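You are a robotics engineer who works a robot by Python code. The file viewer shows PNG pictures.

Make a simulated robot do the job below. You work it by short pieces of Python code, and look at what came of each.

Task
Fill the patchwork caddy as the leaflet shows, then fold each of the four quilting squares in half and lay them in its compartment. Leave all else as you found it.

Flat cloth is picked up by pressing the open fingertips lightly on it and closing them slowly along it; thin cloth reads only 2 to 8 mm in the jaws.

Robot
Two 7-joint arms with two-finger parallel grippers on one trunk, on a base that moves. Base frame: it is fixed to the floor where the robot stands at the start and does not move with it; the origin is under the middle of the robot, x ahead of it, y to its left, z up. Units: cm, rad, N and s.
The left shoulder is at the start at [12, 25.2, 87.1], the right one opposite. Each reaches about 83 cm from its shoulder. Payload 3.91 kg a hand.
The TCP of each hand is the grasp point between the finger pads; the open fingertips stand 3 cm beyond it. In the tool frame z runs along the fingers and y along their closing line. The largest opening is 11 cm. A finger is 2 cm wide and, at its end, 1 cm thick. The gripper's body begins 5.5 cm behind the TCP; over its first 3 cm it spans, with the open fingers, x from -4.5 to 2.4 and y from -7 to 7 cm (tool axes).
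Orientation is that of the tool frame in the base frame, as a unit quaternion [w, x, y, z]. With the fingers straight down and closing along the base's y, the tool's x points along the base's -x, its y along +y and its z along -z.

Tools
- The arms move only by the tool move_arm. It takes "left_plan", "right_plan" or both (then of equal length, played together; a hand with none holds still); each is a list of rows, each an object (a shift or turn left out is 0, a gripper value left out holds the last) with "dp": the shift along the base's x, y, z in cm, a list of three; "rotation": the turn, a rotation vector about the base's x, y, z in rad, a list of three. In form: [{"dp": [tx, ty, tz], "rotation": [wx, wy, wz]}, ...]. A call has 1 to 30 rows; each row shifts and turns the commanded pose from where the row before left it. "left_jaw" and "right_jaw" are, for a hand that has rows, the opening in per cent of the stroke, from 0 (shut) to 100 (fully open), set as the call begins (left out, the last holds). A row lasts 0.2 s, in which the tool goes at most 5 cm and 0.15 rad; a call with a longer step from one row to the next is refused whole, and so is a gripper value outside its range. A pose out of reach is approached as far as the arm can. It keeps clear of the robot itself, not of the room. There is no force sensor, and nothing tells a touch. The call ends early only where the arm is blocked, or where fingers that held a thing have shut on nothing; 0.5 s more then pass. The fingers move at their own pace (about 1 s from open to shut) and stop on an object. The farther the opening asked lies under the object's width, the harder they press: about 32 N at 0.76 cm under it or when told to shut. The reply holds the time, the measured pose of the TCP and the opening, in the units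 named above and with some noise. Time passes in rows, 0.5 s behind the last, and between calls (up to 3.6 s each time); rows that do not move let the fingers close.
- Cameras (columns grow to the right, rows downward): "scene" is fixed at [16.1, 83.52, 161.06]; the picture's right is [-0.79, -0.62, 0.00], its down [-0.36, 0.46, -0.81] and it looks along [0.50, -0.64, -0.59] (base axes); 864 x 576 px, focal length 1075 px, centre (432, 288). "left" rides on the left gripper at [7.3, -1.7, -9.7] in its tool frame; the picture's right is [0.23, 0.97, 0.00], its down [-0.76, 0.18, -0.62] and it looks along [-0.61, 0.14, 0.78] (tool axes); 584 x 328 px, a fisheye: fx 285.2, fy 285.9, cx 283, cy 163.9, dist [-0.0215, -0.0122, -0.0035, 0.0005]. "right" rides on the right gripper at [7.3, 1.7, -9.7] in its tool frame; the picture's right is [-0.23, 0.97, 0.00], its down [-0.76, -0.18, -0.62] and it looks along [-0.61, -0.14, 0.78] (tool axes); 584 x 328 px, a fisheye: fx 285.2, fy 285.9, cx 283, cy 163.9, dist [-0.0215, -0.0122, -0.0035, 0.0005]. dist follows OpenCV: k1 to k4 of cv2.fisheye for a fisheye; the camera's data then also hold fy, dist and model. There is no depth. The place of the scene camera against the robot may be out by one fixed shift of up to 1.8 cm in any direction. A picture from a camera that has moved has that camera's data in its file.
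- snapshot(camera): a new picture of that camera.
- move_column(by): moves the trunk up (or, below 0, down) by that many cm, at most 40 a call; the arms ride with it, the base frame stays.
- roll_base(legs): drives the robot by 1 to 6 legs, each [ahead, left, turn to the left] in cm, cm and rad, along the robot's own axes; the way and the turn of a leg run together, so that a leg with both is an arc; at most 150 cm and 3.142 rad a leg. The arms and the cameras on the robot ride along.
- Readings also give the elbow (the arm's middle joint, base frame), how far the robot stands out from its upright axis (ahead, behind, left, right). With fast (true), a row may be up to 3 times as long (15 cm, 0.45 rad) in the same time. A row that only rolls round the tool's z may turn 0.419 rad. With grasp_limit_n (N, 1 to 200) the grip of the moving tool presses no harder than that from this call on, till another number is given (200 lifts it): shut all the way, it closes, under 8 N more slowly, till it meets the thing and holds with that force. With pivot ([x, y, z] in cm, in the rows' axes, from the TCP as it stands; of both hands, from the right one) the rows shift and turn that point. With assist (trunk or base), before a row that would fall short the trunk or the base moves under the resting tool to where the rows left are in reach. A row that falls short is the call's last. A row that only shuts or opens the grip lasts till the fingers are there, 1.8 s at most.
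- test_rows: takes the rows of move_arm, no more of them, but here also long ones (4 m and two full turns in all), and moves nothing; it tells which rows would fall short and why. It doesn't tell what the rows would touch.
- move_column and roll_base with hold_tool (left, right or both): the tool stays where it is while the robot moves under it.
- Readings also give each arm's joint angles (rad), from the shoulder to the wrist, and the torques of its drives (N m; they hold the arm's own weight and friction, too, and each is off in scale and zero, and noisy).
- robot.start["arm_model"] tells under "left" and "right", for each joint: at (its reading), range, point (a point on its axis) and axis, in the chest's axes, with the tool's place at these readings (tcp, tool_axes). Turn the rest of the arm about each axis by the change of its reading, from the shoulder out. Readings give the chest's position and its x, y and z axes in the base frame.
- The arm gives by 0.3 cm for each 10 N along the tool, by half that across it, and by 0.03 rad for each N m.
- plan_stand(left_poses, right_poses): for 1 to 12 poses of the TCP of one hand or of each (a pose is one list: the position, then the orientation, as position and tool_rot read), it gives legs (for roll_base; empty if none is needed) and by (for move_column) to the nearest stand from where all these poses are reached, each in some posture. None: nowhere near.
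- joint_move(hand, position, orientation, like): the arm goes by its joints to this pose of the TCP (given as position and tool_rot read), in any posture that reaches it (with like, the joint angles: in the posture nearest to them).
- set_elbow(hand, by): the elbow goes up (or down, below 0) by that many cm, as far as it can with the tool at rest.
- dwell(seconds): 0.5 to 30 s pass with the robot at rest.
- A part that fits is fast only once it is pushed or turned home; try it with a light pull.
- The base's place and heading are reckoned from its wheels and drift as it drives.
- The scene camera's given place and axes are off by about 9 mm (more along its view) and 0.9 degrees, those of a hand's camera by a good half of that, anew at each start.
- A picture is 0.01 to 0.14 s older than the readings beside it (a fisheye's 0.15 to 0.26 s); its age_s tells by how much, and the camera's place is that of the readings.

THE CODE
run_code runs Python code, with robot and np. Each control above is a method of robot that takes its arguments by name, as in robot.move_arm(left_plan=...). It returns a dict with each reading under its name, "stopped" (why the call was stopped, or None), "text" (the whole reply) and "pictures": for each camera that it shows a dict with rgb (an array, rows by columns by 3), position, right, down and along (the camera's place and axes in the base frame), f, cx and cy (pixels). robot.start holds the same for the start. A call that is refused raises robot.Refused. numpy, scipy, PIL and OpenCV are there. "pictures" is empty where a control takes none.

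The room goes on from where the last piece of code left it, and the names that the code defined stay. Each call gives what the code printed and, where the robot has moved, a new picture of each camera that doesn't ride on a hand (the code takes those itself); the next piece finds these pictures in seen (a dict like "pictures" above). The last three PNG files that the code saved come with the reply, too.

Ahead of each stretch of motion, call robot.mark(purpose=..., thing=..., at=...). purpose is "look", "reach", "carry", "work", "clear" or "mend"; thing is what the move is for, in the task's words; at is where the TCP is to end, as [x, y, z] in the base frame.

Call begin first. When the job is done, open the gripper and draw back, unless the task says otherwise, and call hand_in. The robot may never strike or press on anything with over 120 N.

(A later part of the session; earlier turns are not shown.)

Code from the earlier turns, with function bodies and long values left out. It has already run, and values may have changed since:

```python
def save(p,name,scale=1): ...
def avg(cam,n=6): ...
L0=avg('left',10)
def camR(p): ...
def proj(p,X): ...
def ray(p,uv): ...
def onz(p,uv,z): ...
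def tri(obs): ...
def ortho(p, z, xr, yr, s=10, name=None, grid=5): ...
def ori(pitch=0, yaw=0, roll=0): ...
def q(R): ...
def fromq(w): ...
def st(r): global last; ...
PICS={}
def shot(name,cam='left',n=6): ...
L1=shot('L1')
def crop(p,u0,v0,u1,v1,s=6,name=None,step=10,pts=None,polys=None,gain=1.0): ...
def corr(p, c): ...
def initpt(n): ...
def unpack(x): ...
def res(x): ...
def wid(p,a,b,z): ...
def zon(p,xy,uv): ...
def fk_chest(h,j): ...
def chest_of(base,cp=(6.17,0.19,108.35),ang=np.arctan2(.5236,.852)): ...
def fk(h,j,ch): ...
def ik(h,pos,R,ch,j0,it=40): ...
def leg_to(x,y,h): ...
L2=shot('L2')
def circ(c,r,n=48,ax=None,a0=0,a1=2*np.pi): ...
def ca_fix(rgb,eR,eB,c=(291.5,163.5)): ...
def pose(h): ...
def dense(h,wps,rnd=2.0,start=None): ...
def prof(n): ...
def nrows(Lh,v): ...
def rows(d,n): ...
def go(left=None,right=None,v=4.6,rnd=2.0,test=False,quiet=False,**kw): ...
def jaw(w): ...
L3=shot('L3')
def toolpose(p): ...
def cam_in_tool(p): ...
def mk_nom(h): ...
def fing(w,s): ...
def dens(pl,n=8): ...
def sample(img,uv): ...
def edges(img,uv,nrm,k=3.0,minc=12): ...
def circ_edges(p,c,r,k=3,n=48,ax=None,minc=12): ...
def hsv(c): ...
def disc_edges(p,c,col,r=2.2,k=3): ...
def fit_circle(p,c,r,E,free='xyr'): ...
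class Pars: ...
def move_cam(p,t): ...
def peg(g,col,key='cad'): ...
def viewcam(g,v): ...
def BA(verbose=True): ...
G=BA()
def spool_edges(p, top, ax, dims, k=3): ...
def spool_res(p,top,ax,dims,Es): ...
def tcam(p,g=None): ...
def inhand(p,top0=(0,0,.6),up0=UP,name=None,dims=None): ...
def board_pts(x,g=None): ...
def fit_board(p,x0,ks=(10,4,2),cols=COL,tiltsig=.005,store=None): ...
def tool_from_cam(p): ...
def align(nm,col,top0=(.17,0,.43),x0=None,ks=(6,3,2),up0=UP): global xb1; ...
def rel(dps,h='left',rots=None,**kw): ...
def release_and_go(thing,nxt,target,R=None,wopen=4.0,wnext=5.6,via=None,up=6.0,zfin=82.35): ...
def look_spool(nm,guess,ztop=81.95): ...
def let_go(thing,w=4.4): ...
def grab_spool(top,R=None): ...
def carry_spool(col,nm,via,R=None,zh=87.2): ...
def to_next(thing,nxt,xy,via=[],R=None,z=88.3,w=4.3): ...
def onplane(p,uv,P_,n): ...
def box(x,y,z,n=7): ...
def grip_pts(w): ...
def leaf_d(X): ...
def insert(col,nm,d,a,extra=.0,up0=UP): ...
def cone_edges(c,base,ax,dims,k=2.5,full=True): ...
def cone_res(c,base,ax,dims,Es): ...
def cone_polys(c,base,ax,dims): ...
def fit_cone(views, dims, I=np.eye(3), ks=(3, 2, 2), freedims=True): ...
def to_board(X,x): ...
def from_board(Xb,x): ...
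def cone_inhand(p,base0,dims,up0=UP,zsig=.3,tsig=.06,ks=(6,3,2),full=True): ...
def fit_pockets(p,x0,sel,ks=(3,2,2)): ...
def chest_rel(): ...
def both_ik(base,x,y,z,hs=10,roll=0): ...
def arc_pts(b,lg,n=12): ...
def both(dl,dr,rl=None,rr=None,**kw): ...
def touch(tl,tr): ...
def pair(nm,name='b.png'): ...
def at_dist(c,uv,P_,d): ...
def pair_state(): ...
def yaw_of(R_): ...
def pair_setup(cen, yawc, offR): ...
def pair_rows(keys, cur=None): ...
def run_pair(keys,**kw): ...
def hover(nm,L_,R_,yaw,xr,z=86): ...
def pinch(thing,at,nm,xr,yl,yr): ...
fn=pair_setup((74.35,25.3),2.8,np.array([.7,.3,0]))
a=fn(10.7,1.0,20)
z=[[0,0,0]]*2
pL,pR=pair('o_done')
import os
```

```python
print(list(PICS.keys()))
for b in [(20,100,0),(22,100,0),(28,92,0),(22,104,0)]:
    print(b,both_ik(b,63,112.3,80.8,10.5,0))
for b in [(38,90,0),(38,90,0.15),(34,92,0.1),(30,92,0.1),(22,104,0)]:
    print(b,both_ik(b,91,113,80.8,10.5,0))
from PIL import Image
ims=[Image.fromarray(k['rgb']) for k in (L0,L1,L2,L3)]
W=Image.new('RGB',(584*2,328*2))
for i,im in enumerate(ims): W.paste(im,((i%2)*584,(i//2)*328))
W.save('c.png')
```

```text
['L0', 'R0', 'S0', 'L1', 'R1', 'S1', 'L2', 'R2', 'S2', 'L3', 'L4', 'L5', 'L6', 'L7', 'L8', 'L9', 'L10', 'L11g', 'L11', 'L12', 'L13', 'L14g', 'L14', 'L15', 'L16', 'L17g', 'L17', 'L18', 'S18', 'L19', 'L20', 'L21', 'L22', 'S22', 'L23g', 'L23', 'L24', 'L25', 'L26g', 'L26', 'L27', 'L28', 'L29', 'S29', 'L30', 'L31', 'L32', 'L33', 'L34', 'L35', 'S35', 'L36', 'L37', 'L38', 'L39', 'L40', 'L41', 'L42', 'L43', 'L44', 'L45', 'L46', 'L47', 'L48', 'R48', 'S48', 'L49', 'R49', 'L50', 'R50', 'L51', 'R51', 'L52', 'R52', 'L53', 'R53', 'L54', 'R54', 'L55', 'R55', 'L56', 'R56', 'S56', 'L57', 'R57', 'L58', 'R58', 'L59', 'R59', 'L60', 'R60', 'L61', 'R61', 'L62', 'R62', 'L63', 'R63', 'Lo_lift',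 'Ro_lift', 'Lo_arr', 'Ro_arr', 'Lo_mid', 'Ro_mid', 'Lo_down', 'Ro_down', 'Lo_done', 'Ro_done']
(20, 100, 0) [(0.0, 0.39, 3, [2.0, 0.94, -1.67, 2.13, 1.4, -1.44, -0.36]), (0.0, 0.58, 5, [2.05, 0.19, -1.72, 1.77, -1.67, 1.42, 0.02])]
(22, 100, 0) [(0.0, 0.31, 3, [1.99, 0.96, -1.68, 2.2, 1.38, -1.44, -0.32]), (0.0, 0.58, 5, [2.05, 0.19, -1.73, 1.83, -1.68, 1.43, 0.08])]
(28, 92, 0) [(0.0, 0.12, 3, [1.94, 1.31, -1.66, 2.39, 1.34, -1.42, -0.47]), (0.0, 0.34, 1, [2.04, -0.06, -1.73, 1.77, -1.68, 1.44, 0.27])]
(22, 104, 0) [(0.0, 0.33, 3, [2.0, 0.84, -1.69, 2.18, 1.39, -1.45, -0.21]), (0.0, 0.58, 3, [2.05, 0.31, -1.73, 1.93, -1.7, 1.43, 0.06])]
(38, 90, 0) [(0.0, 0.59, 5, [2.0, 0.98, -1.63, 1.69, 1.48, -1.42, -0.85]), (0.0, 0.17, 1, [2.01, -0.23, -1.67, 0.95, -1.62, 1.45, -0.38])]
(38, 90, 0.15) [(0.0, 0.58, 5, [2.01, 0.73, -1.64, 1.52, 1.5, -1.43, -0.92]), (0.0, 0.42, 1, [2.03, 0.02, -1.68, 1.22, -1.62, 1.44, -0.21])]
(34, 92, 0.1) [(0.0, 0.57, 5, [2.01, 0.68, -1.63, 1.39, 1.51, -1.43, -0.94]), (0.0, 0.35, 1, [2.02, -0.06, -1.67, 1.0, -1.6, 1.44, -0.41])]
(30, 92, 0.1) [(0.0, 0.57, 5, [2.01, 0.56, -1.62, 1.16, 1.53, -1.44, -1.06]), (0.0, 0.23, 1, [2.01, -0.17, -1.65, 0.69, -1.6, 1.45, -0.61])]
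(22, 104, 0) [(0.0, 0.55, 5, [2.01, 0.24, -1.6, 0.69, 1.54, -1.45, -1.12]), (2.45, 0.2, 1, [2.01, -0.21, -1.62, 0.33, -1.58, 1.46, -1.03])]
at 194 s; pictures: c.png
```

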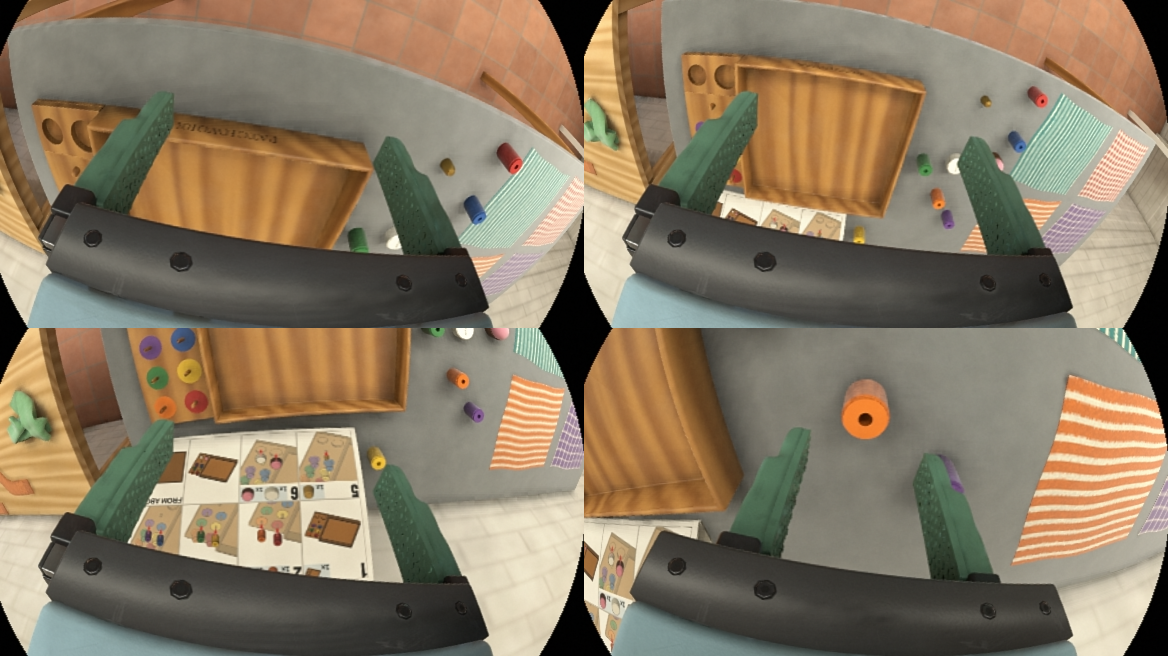

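```python
best=[]
for k,p in PICS.items():
    if k[0]=='S': continue
    n=0
    for P_ in [(20,135,10),(40,135,10),(0,135,10),(20,150,10),(40,150,40),(20,140,60),(50,140,60)]:
        try:
            uv=np.ravel(proj(p,np.array(P_,float)))
            d=np.array(P_)-np.array(p['position'])
            if d@np.array(p['along'])>0.2*np.linalg.norm(d) and 10<uv[0]<575 and 0<uv[1]<250: n+=1
        except Exception as e: pass
    best.append((n,k))
best.sort(reverse=True); print(best[:14])
W=Image.new('RGB',(584*2,328*3))
for i,(n,k) in enumerate(best[:6]): W.paste(Image.fromarray(PICS[k]['rgb']),((i%2)*584,(i//2)*328))
W.save('c.png')
```

```text
[(5, 'L1'), (5, 'L0'), (1, 'L10'), (0, 'Ro_mid'), (0, 'Ro_lift'), (0, 'Ro_down'), (0, 'Ro_done'), (0, 'Ro_arr'), (0, 'R63'), (0, 'R62'), (0, 'R61'), (0, 'R60'), (0, 'R59'), (0, 'R58')]
at 194 s; pictures: c.png
```

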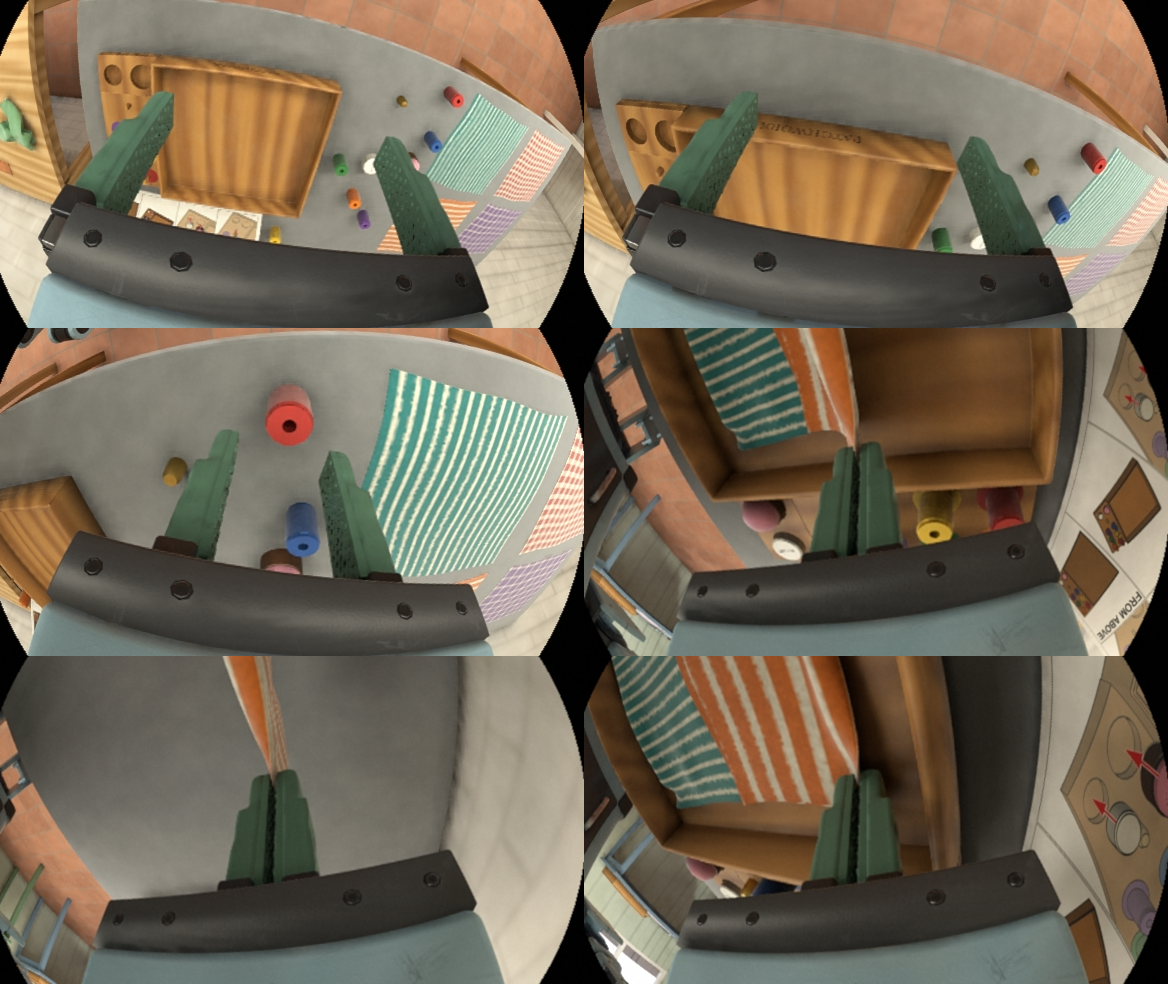

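```python
ortho(corr(PICS['L1'],G['left']),0,(-60,120),(60,260),4.5,name='a.png',grid=20)
ortho(corr(PICS['L0'],G['left']),0,(-60,120),(60,260),4.5,name='b.png',grid=20)
Image.fromarray(PICS['L1']['rgb'][0:260,400:584]).resize((184*5,260*5),Image.BICUBIC).save('c.png')
```

```text
at 194 s; pictures: a.png, b.png, c.png
```

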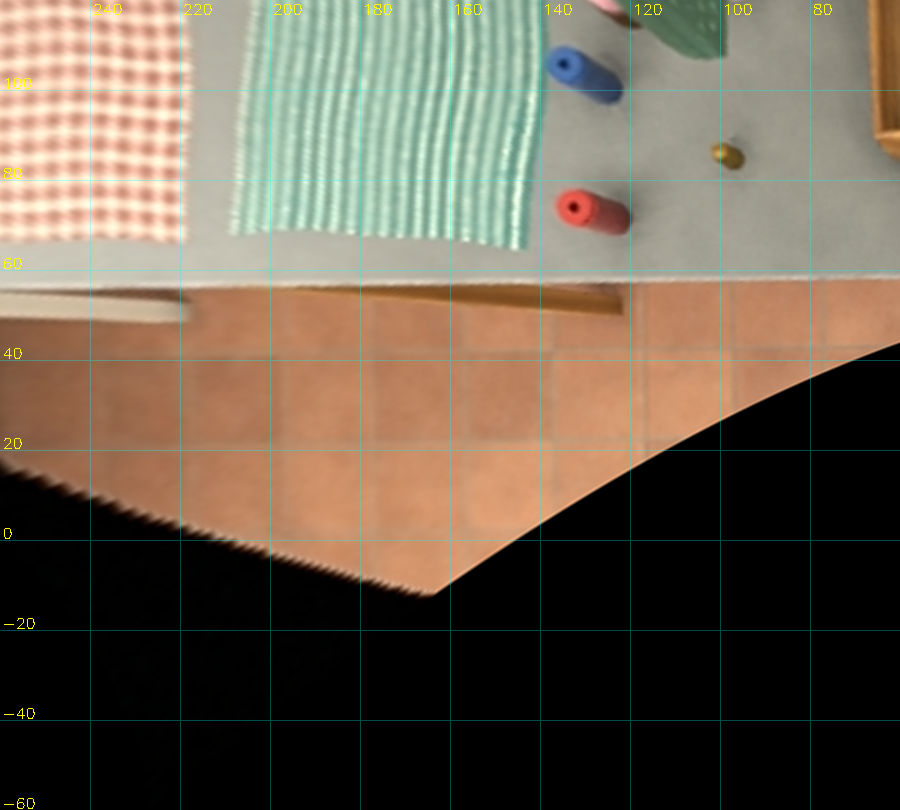

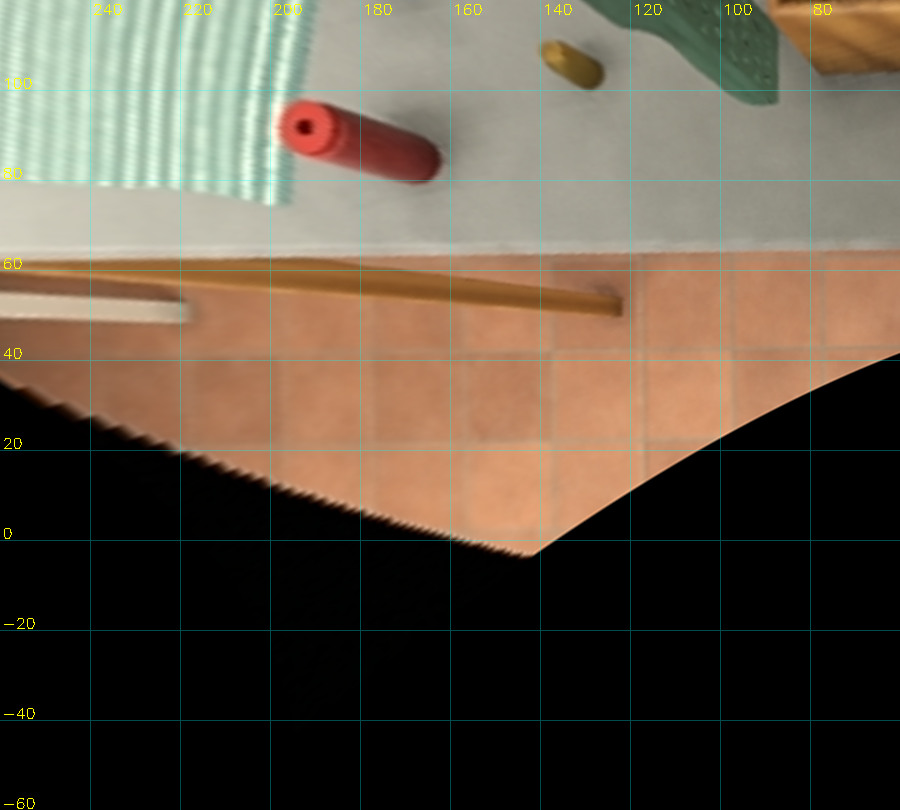

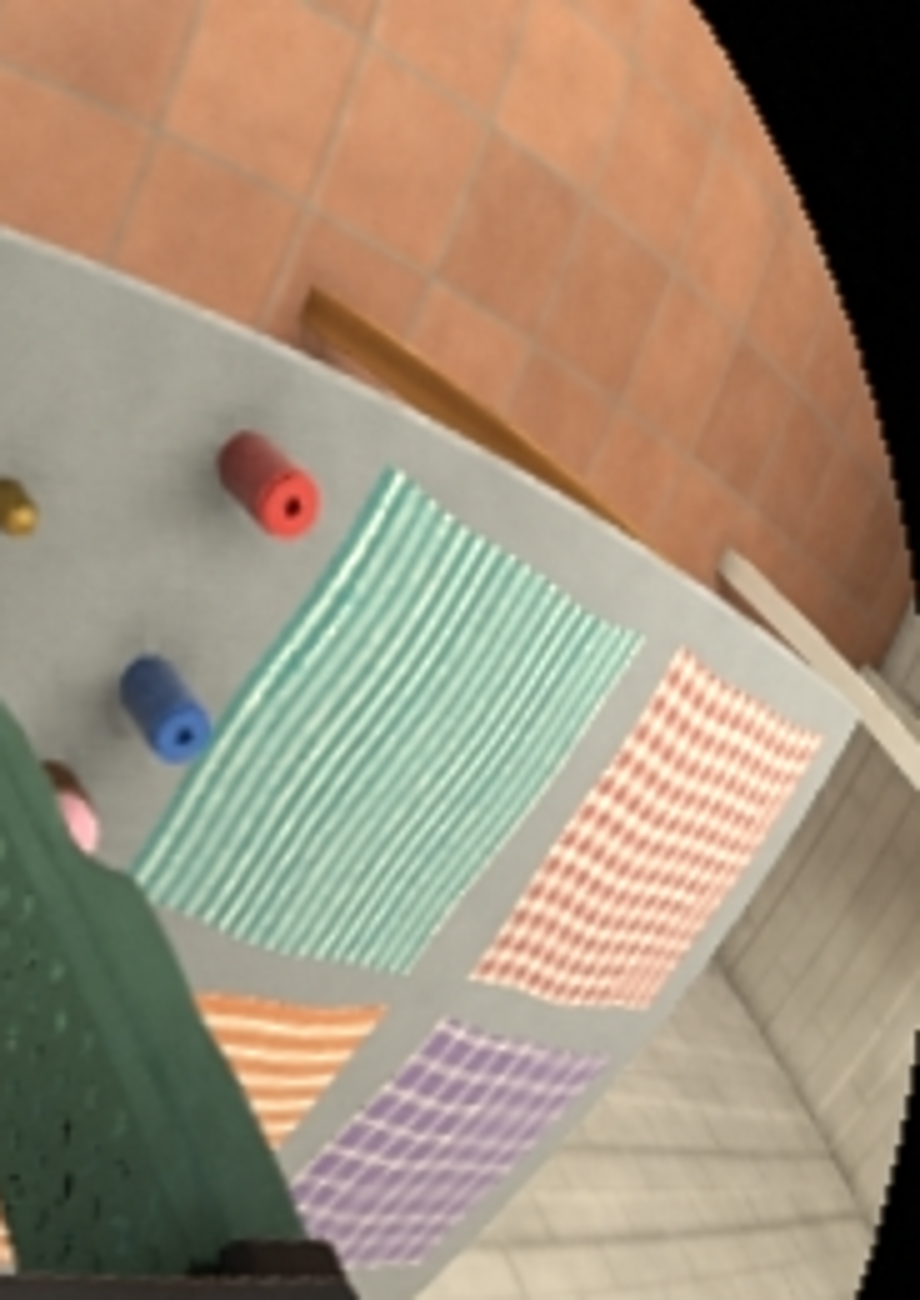

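```python
robot.mark(purpose='reach',thing='red-check quilting square',at=[63,122.8,86])
r=robot.roll_base(legs=[leg_to(14.5,110.5,0)]); st(r)
pL,pR=pair('rc_arr')
ortho(corr(pL,G['left']),77.9,(44,84),(92,132),20,name='a.png',grid=2.5)
ortho(corr(pR,G['right']),77.9,(44,84),(92,132),20,name='c.png',grid=2.5)
```

```text
t 201.8 stopped None
left [55.18, 119.44, 96.33] [0.0, 0.676, 0.737, -0.001] w 1.92 j [2.25, 0.62, -1.452, 2.08, 1.758, -1.686, -0.038] elb [48.59, 149.31, 111.22]
right [57.76, 98.7, 96.16] [0.0, 0.678, 0.735, 0.001] w 1.92 j [2.48, 0.503, -1.731, 1.965, -1.278, 1.464, -0.201] elb [51.2, 68.58, 117.51]
base [13.71, 106.12, 0.029] chest [19.53, 106.31, 108.3] [0.8512, 0.0251, -0.5242] out [49.0, 31.0, 49.0, 46.0] [-33.6, 17.9]
at 202 s; pictures: scene, b.png, a.png, c.png
```

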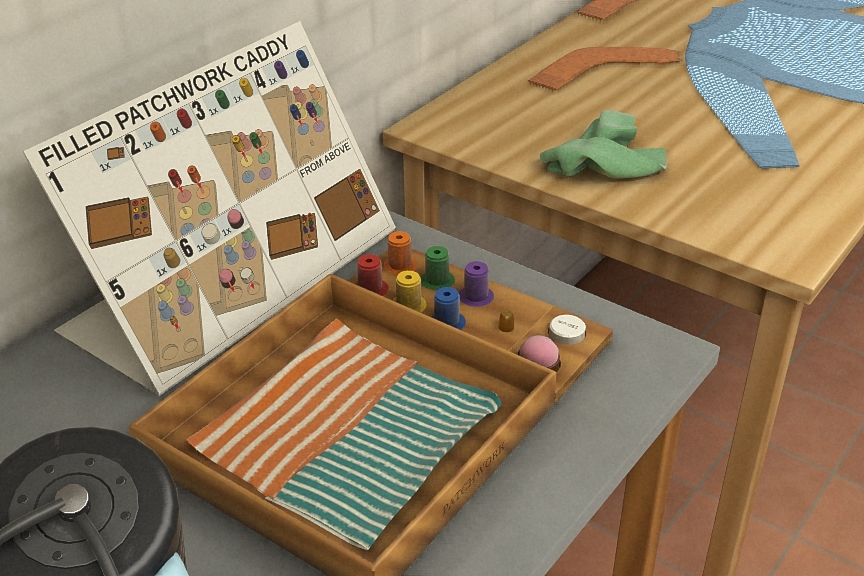

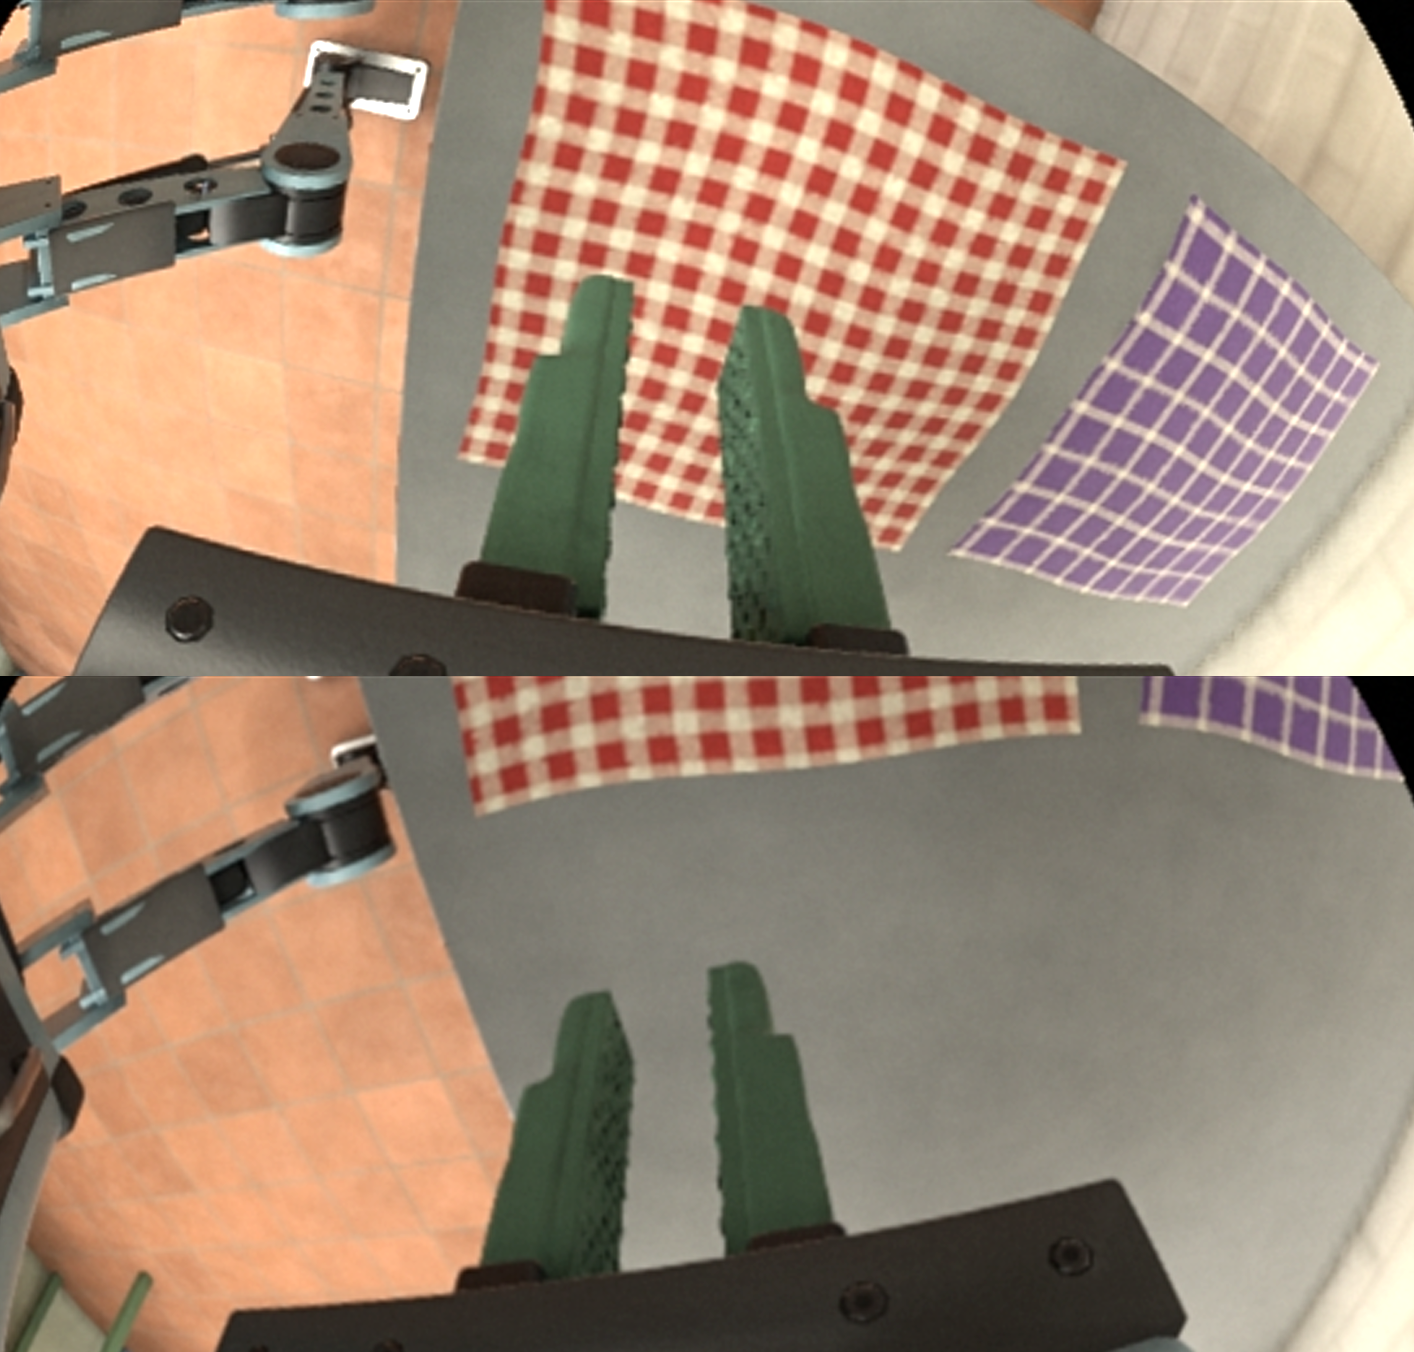

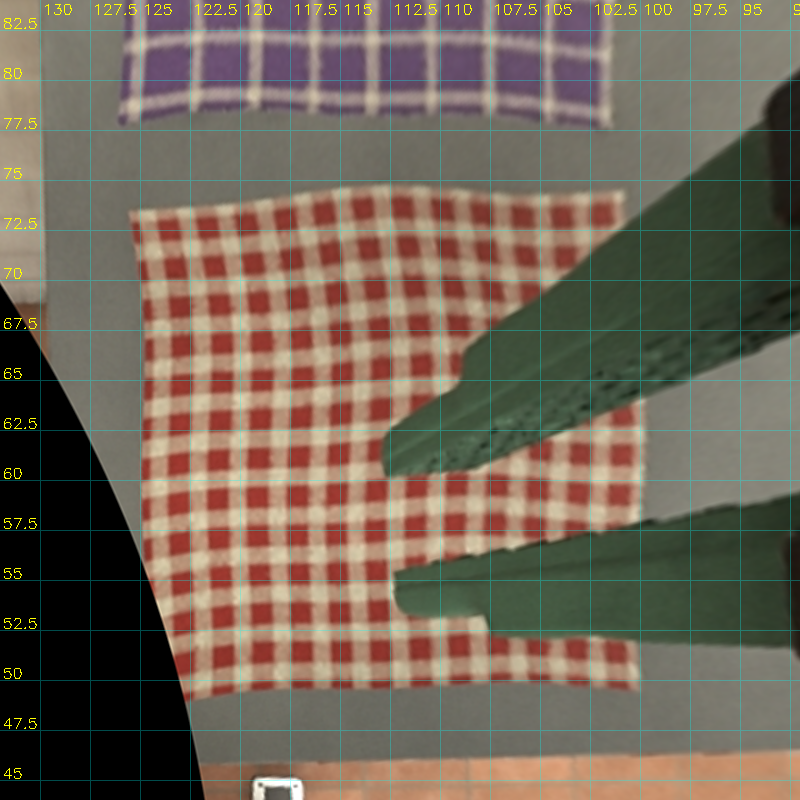

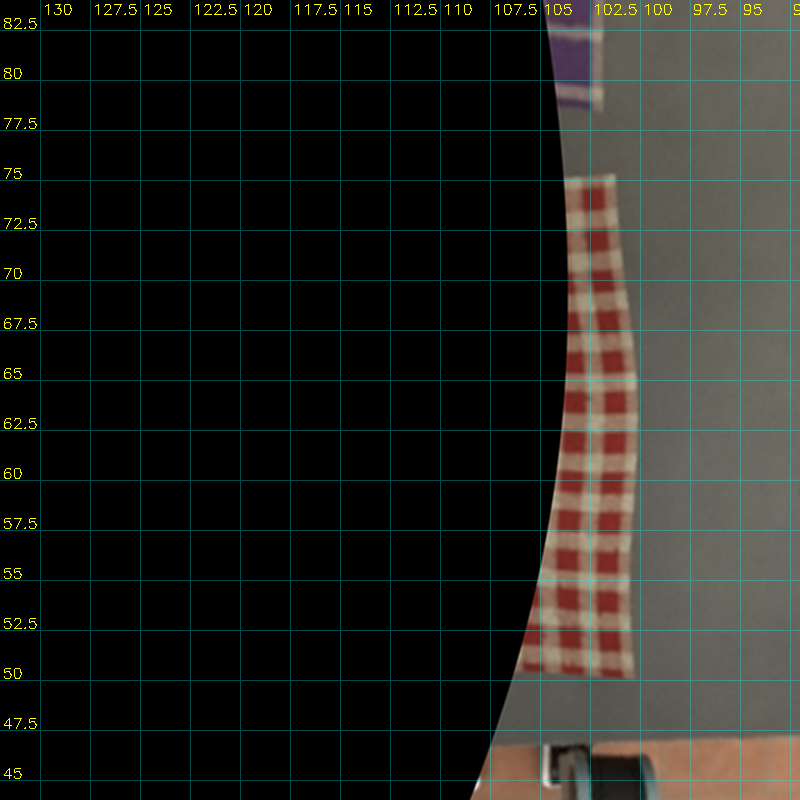

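```python
hover('rc_hov',(61.3,123.1),(62.75,102.0),2.1,(46,79))
```

```text
6 rows: every row is in reach
t 203.2 stopped None
left [61.3, 123.09, 85.97] [-0.002, 0.695, 0.719, 0.0] w 5.02 j [2.068, 0.672, -1.576, 1.916, 1.518, -1.553, -0.321] elb [47.79, 150.79, 105.79]
right [62.77, 101.98, 86.0] [-0.001, 0.693, 0.721, 0.002] w 5.02 j [2.279, 0.363, -1.834, 1.745, -1.461, 1.339, -0.229] elb [54.12, 72.99, 111.6]
base [13.71, 106.13, 0.029] chest [19.55, 106.35, 108.37] [0.8516, 0.025, -0.5236] out [54.0, 31.0, 50.0, 41.0] [-33.6, 17.9]
torq [16.28, 0.68, 9.15, -0.32, -0.19, -0.01, 0.05] [17.22, 0.9, 8.3, -0.57, -0.04, -0.06, 0.04]
at 203 s; pictures: scene, a.png
```

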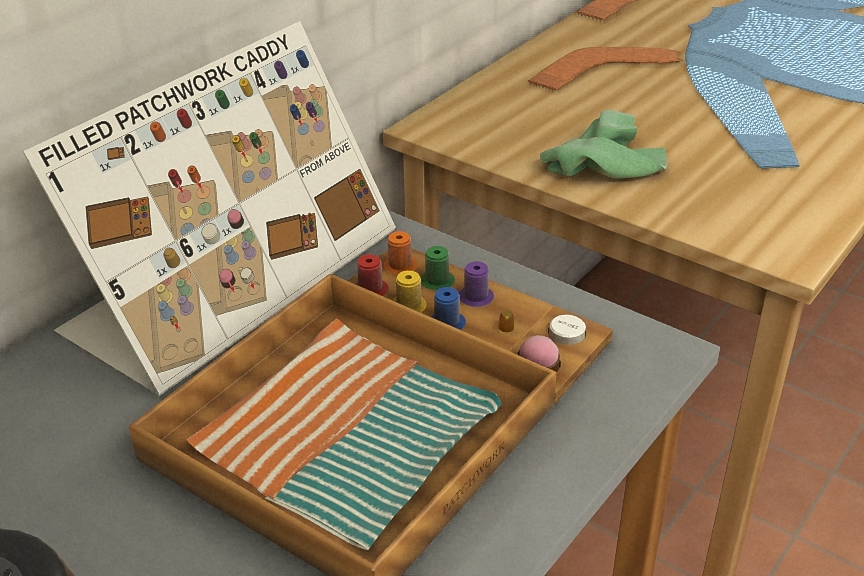

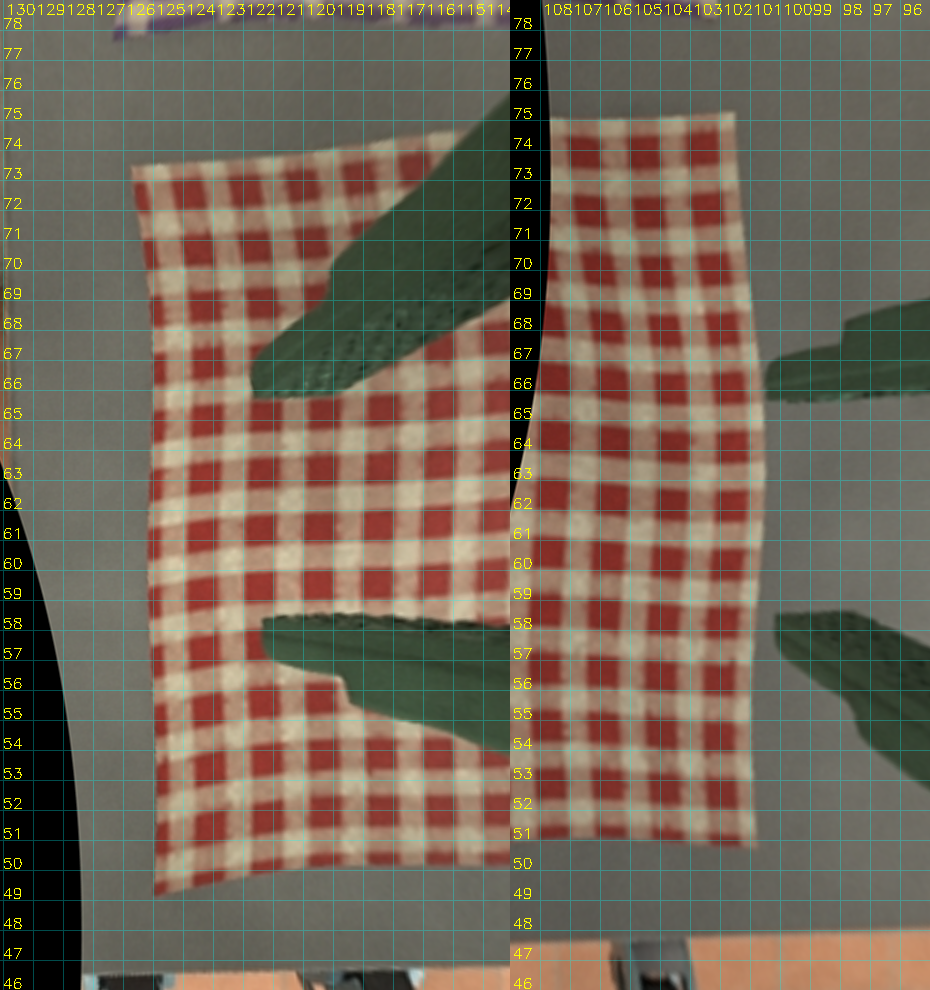

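```python
touch((61.5,123.3,80.68),(63.05,102.3,80.88))
```

```text
t 204.3 stopped None
left [61.48, 123.31, 80.86] [0.0, 0.695, 0.719, 0.002] w 5.02 j [1.981, 0.667, -1.621, 1.885, 1.419, -1.477, -0.337] elb [47.71, 150.6, 103.2]
right [63.04, 102.32, 81.04] [0.001, 0.693, 0.721, 0.004] w 5.02 j [2.208, 0.332, -1.897, 1.707, -1.534, 1.26, -0.225] elb [54.58, 74.02, 109.2]
base [13.71, 106.13, 0.029] chest [19.47, 106.33, 108.38] [0.852, 0.025, -0.523] out [55.0, 31.0, 50.0, 41.0] [-33.6, 17.9]
torq [13.71, 0.8, 7.59, -0.34, -0.2, 0.1, 0.02] [15.82, 0.7, 7.29, -0.23, 0.07, -0.13, 0.01]
held back 0.1799999999999926 0.1600000000000108
at 204 s; pictures: scene
```

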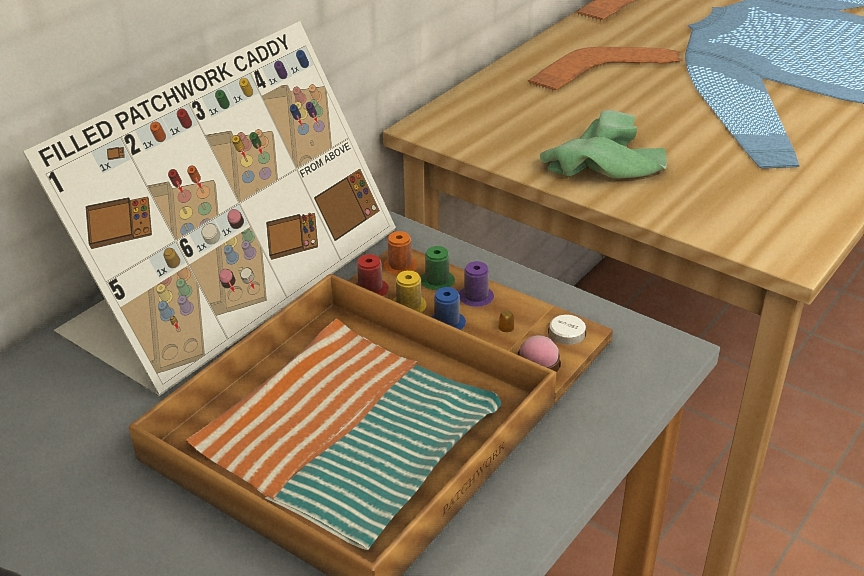

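```python
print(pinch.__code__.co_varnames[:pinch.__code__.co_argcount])
pinch('red-check quilting square',[61.5,123.3,80.8],'rc_pin',(46,79),123.3,102.3)
```

```text
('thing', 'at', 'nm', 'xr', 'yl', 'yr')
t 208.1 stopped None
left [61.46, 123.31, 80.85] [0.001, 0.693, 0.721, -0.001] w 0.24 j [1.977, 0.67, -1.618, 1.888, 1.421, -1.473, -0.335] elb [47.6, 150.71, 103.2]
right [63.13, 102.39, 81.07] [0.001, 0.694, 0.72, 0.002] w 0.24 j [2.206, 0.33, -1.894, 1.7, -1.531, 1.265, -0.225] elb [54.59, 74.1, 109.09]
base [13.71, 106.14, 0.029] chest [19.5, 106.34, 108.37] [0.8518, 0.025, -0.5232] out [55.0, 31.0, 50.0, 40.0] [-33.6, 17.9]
at 208 s; pictures: scene, b.png, a.png
```

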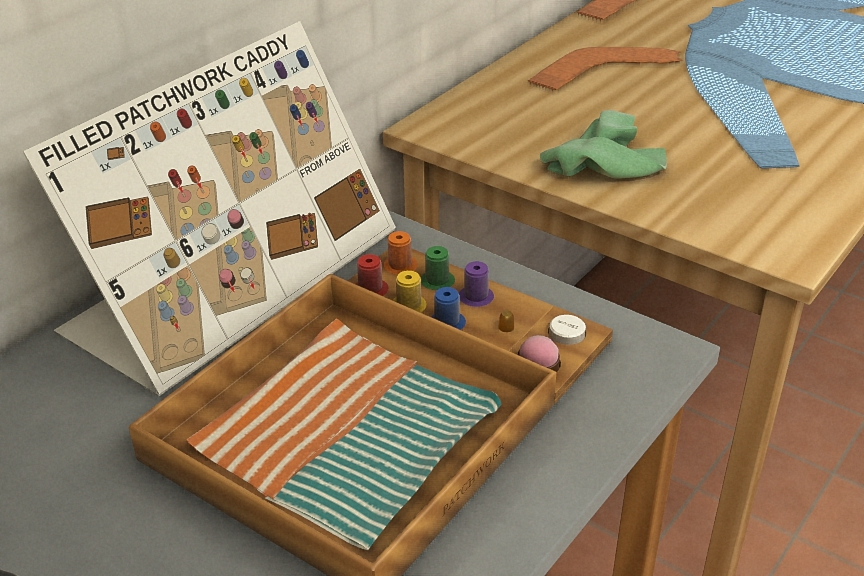

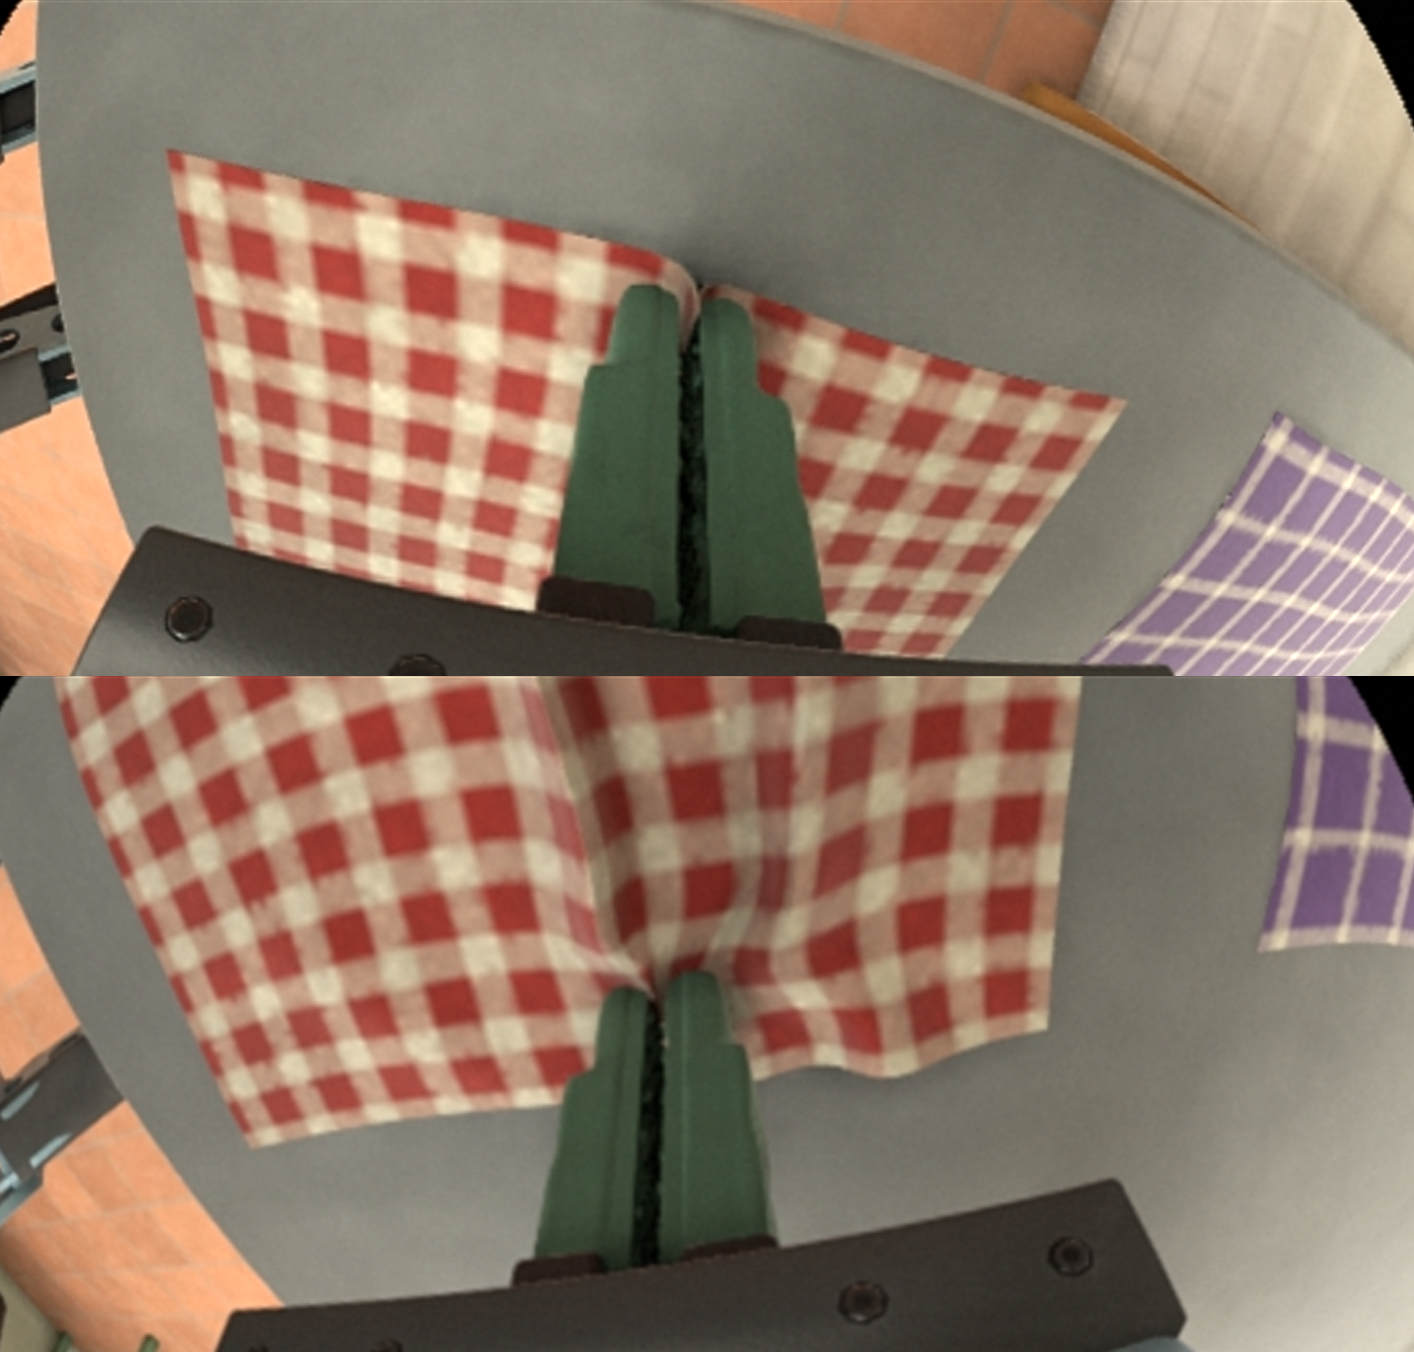

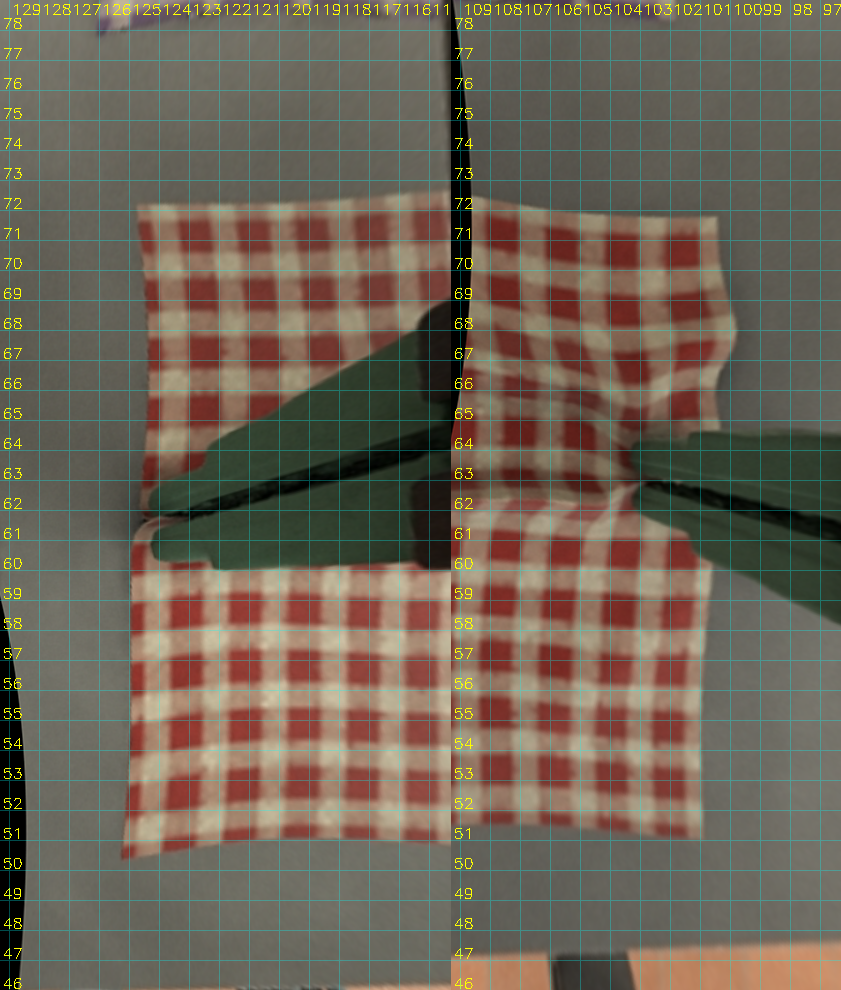

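```python
p=PICS['Rrc_pin']
Image.fromarray(p['rgb'][0:240,60:480]).resize((420*3,240*3),Image.LANCZOS).save('b.png')
ortho(corr(p,G['right']),77.9,(49,76),(98,112),40,name='a.png',grid=1)
ortho(corr(PICS['Rrc_hov'],G['right']),77.9,(49,76),(98,112),40,name='c.png',grid=1)
```

```text
at 208 s; pictures: b.png, a.png, c.png
```

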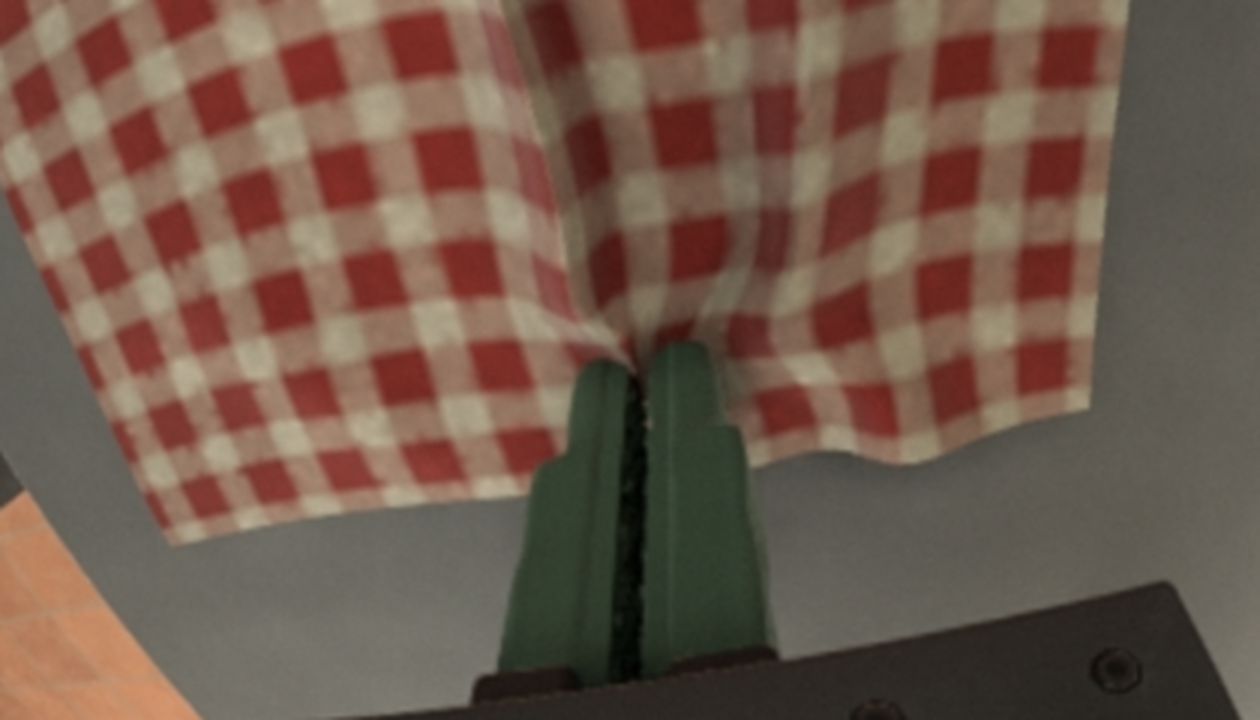

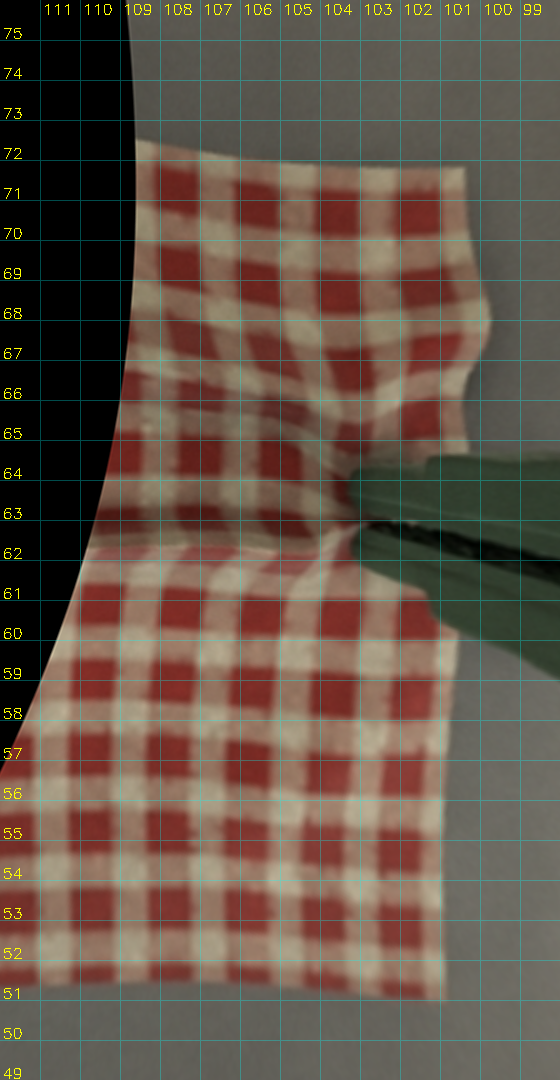

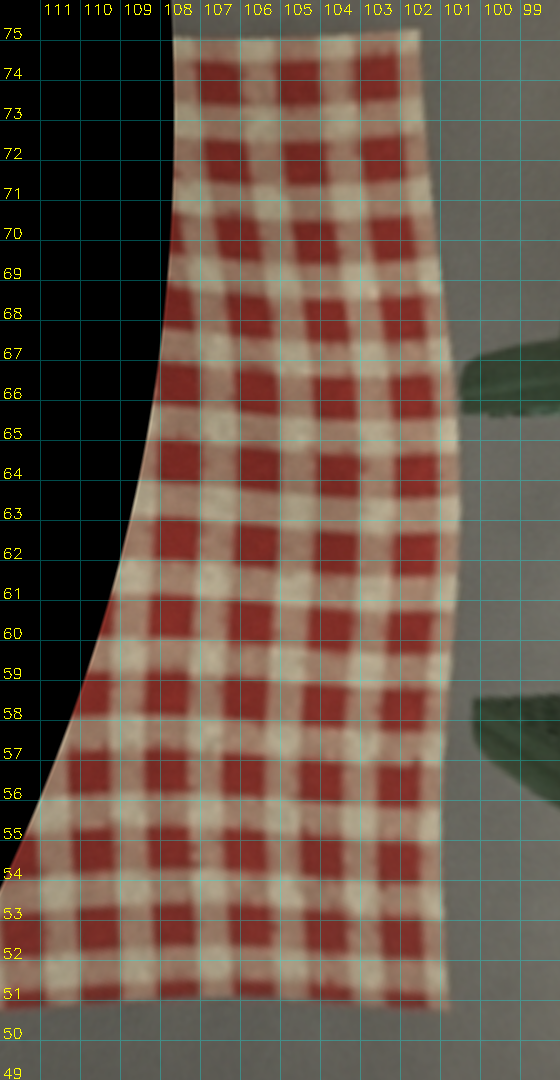

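```python
robot.mark(purpose='mend',thing='red-check quilting square',at=[63.1,102.4,81.0])
r=robot.move_arm(right_plan=[{'dp':[0,0,0]},{'dp':[0,0,0]},{'dp':[0,0,0],'rotation':[0,-0.044,0]}],right_jaw=jaw(3.2)); st(r)
pL,pR=pair('rc_re')
Image.fromarray(pR['rgb'][0:240,60:480]).resize((420*3,240*3),Image.LANCZOS).save('b.png')
ortho(corr(pR,G['right']),77.9,(49,76),(98,112),40,name='a.png',grid=1)
print([k for k in r.keys()])
```

```text
t 209.8 stopped None
left [61.44, 123.31, 80.86] [0.001, 0.693, 0.721, 0.0] w 0.24 j [1.977, 0.67, -1.618, 1.888, 1.421, -1.475, -0.335] elb [47.6, 150.71, 103.2]
right [62.98, 102.36, 81.12] [0.015, 0.694, 0.72, 0.014] w 3.18 j [2.215, 0.332, -1.904, 1.733, -1.573, 1.253, -0.185] elb [54.49, 73.99, 109.4]
base [13.71, 106.13, 0.029] chest [19.48, 106.32, 108.38] [0.8519, 0.025, -0.523] out [54.0, 31.0, 50.0, 40.0] [-33.6, 17.9]
['stopped', 'text', 'time_s', 'left_position', 'left_tool_rot', 'left_width', 'left_joint angles', 'left_joint torques', 'left_elbow', 'right_position', 'right_tool_rot', 'right_width', 'right_joint angles', 'right_joint torques', 'right_elbow', "right joints allow a turn about the tool's z of", 'trunk travel left (down, up)', 'robot x, y, heading', 'stands out', 'chest position', 'chest axes', 'pictures']
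at 210 s; pictures: scene, b.png, a.png
```

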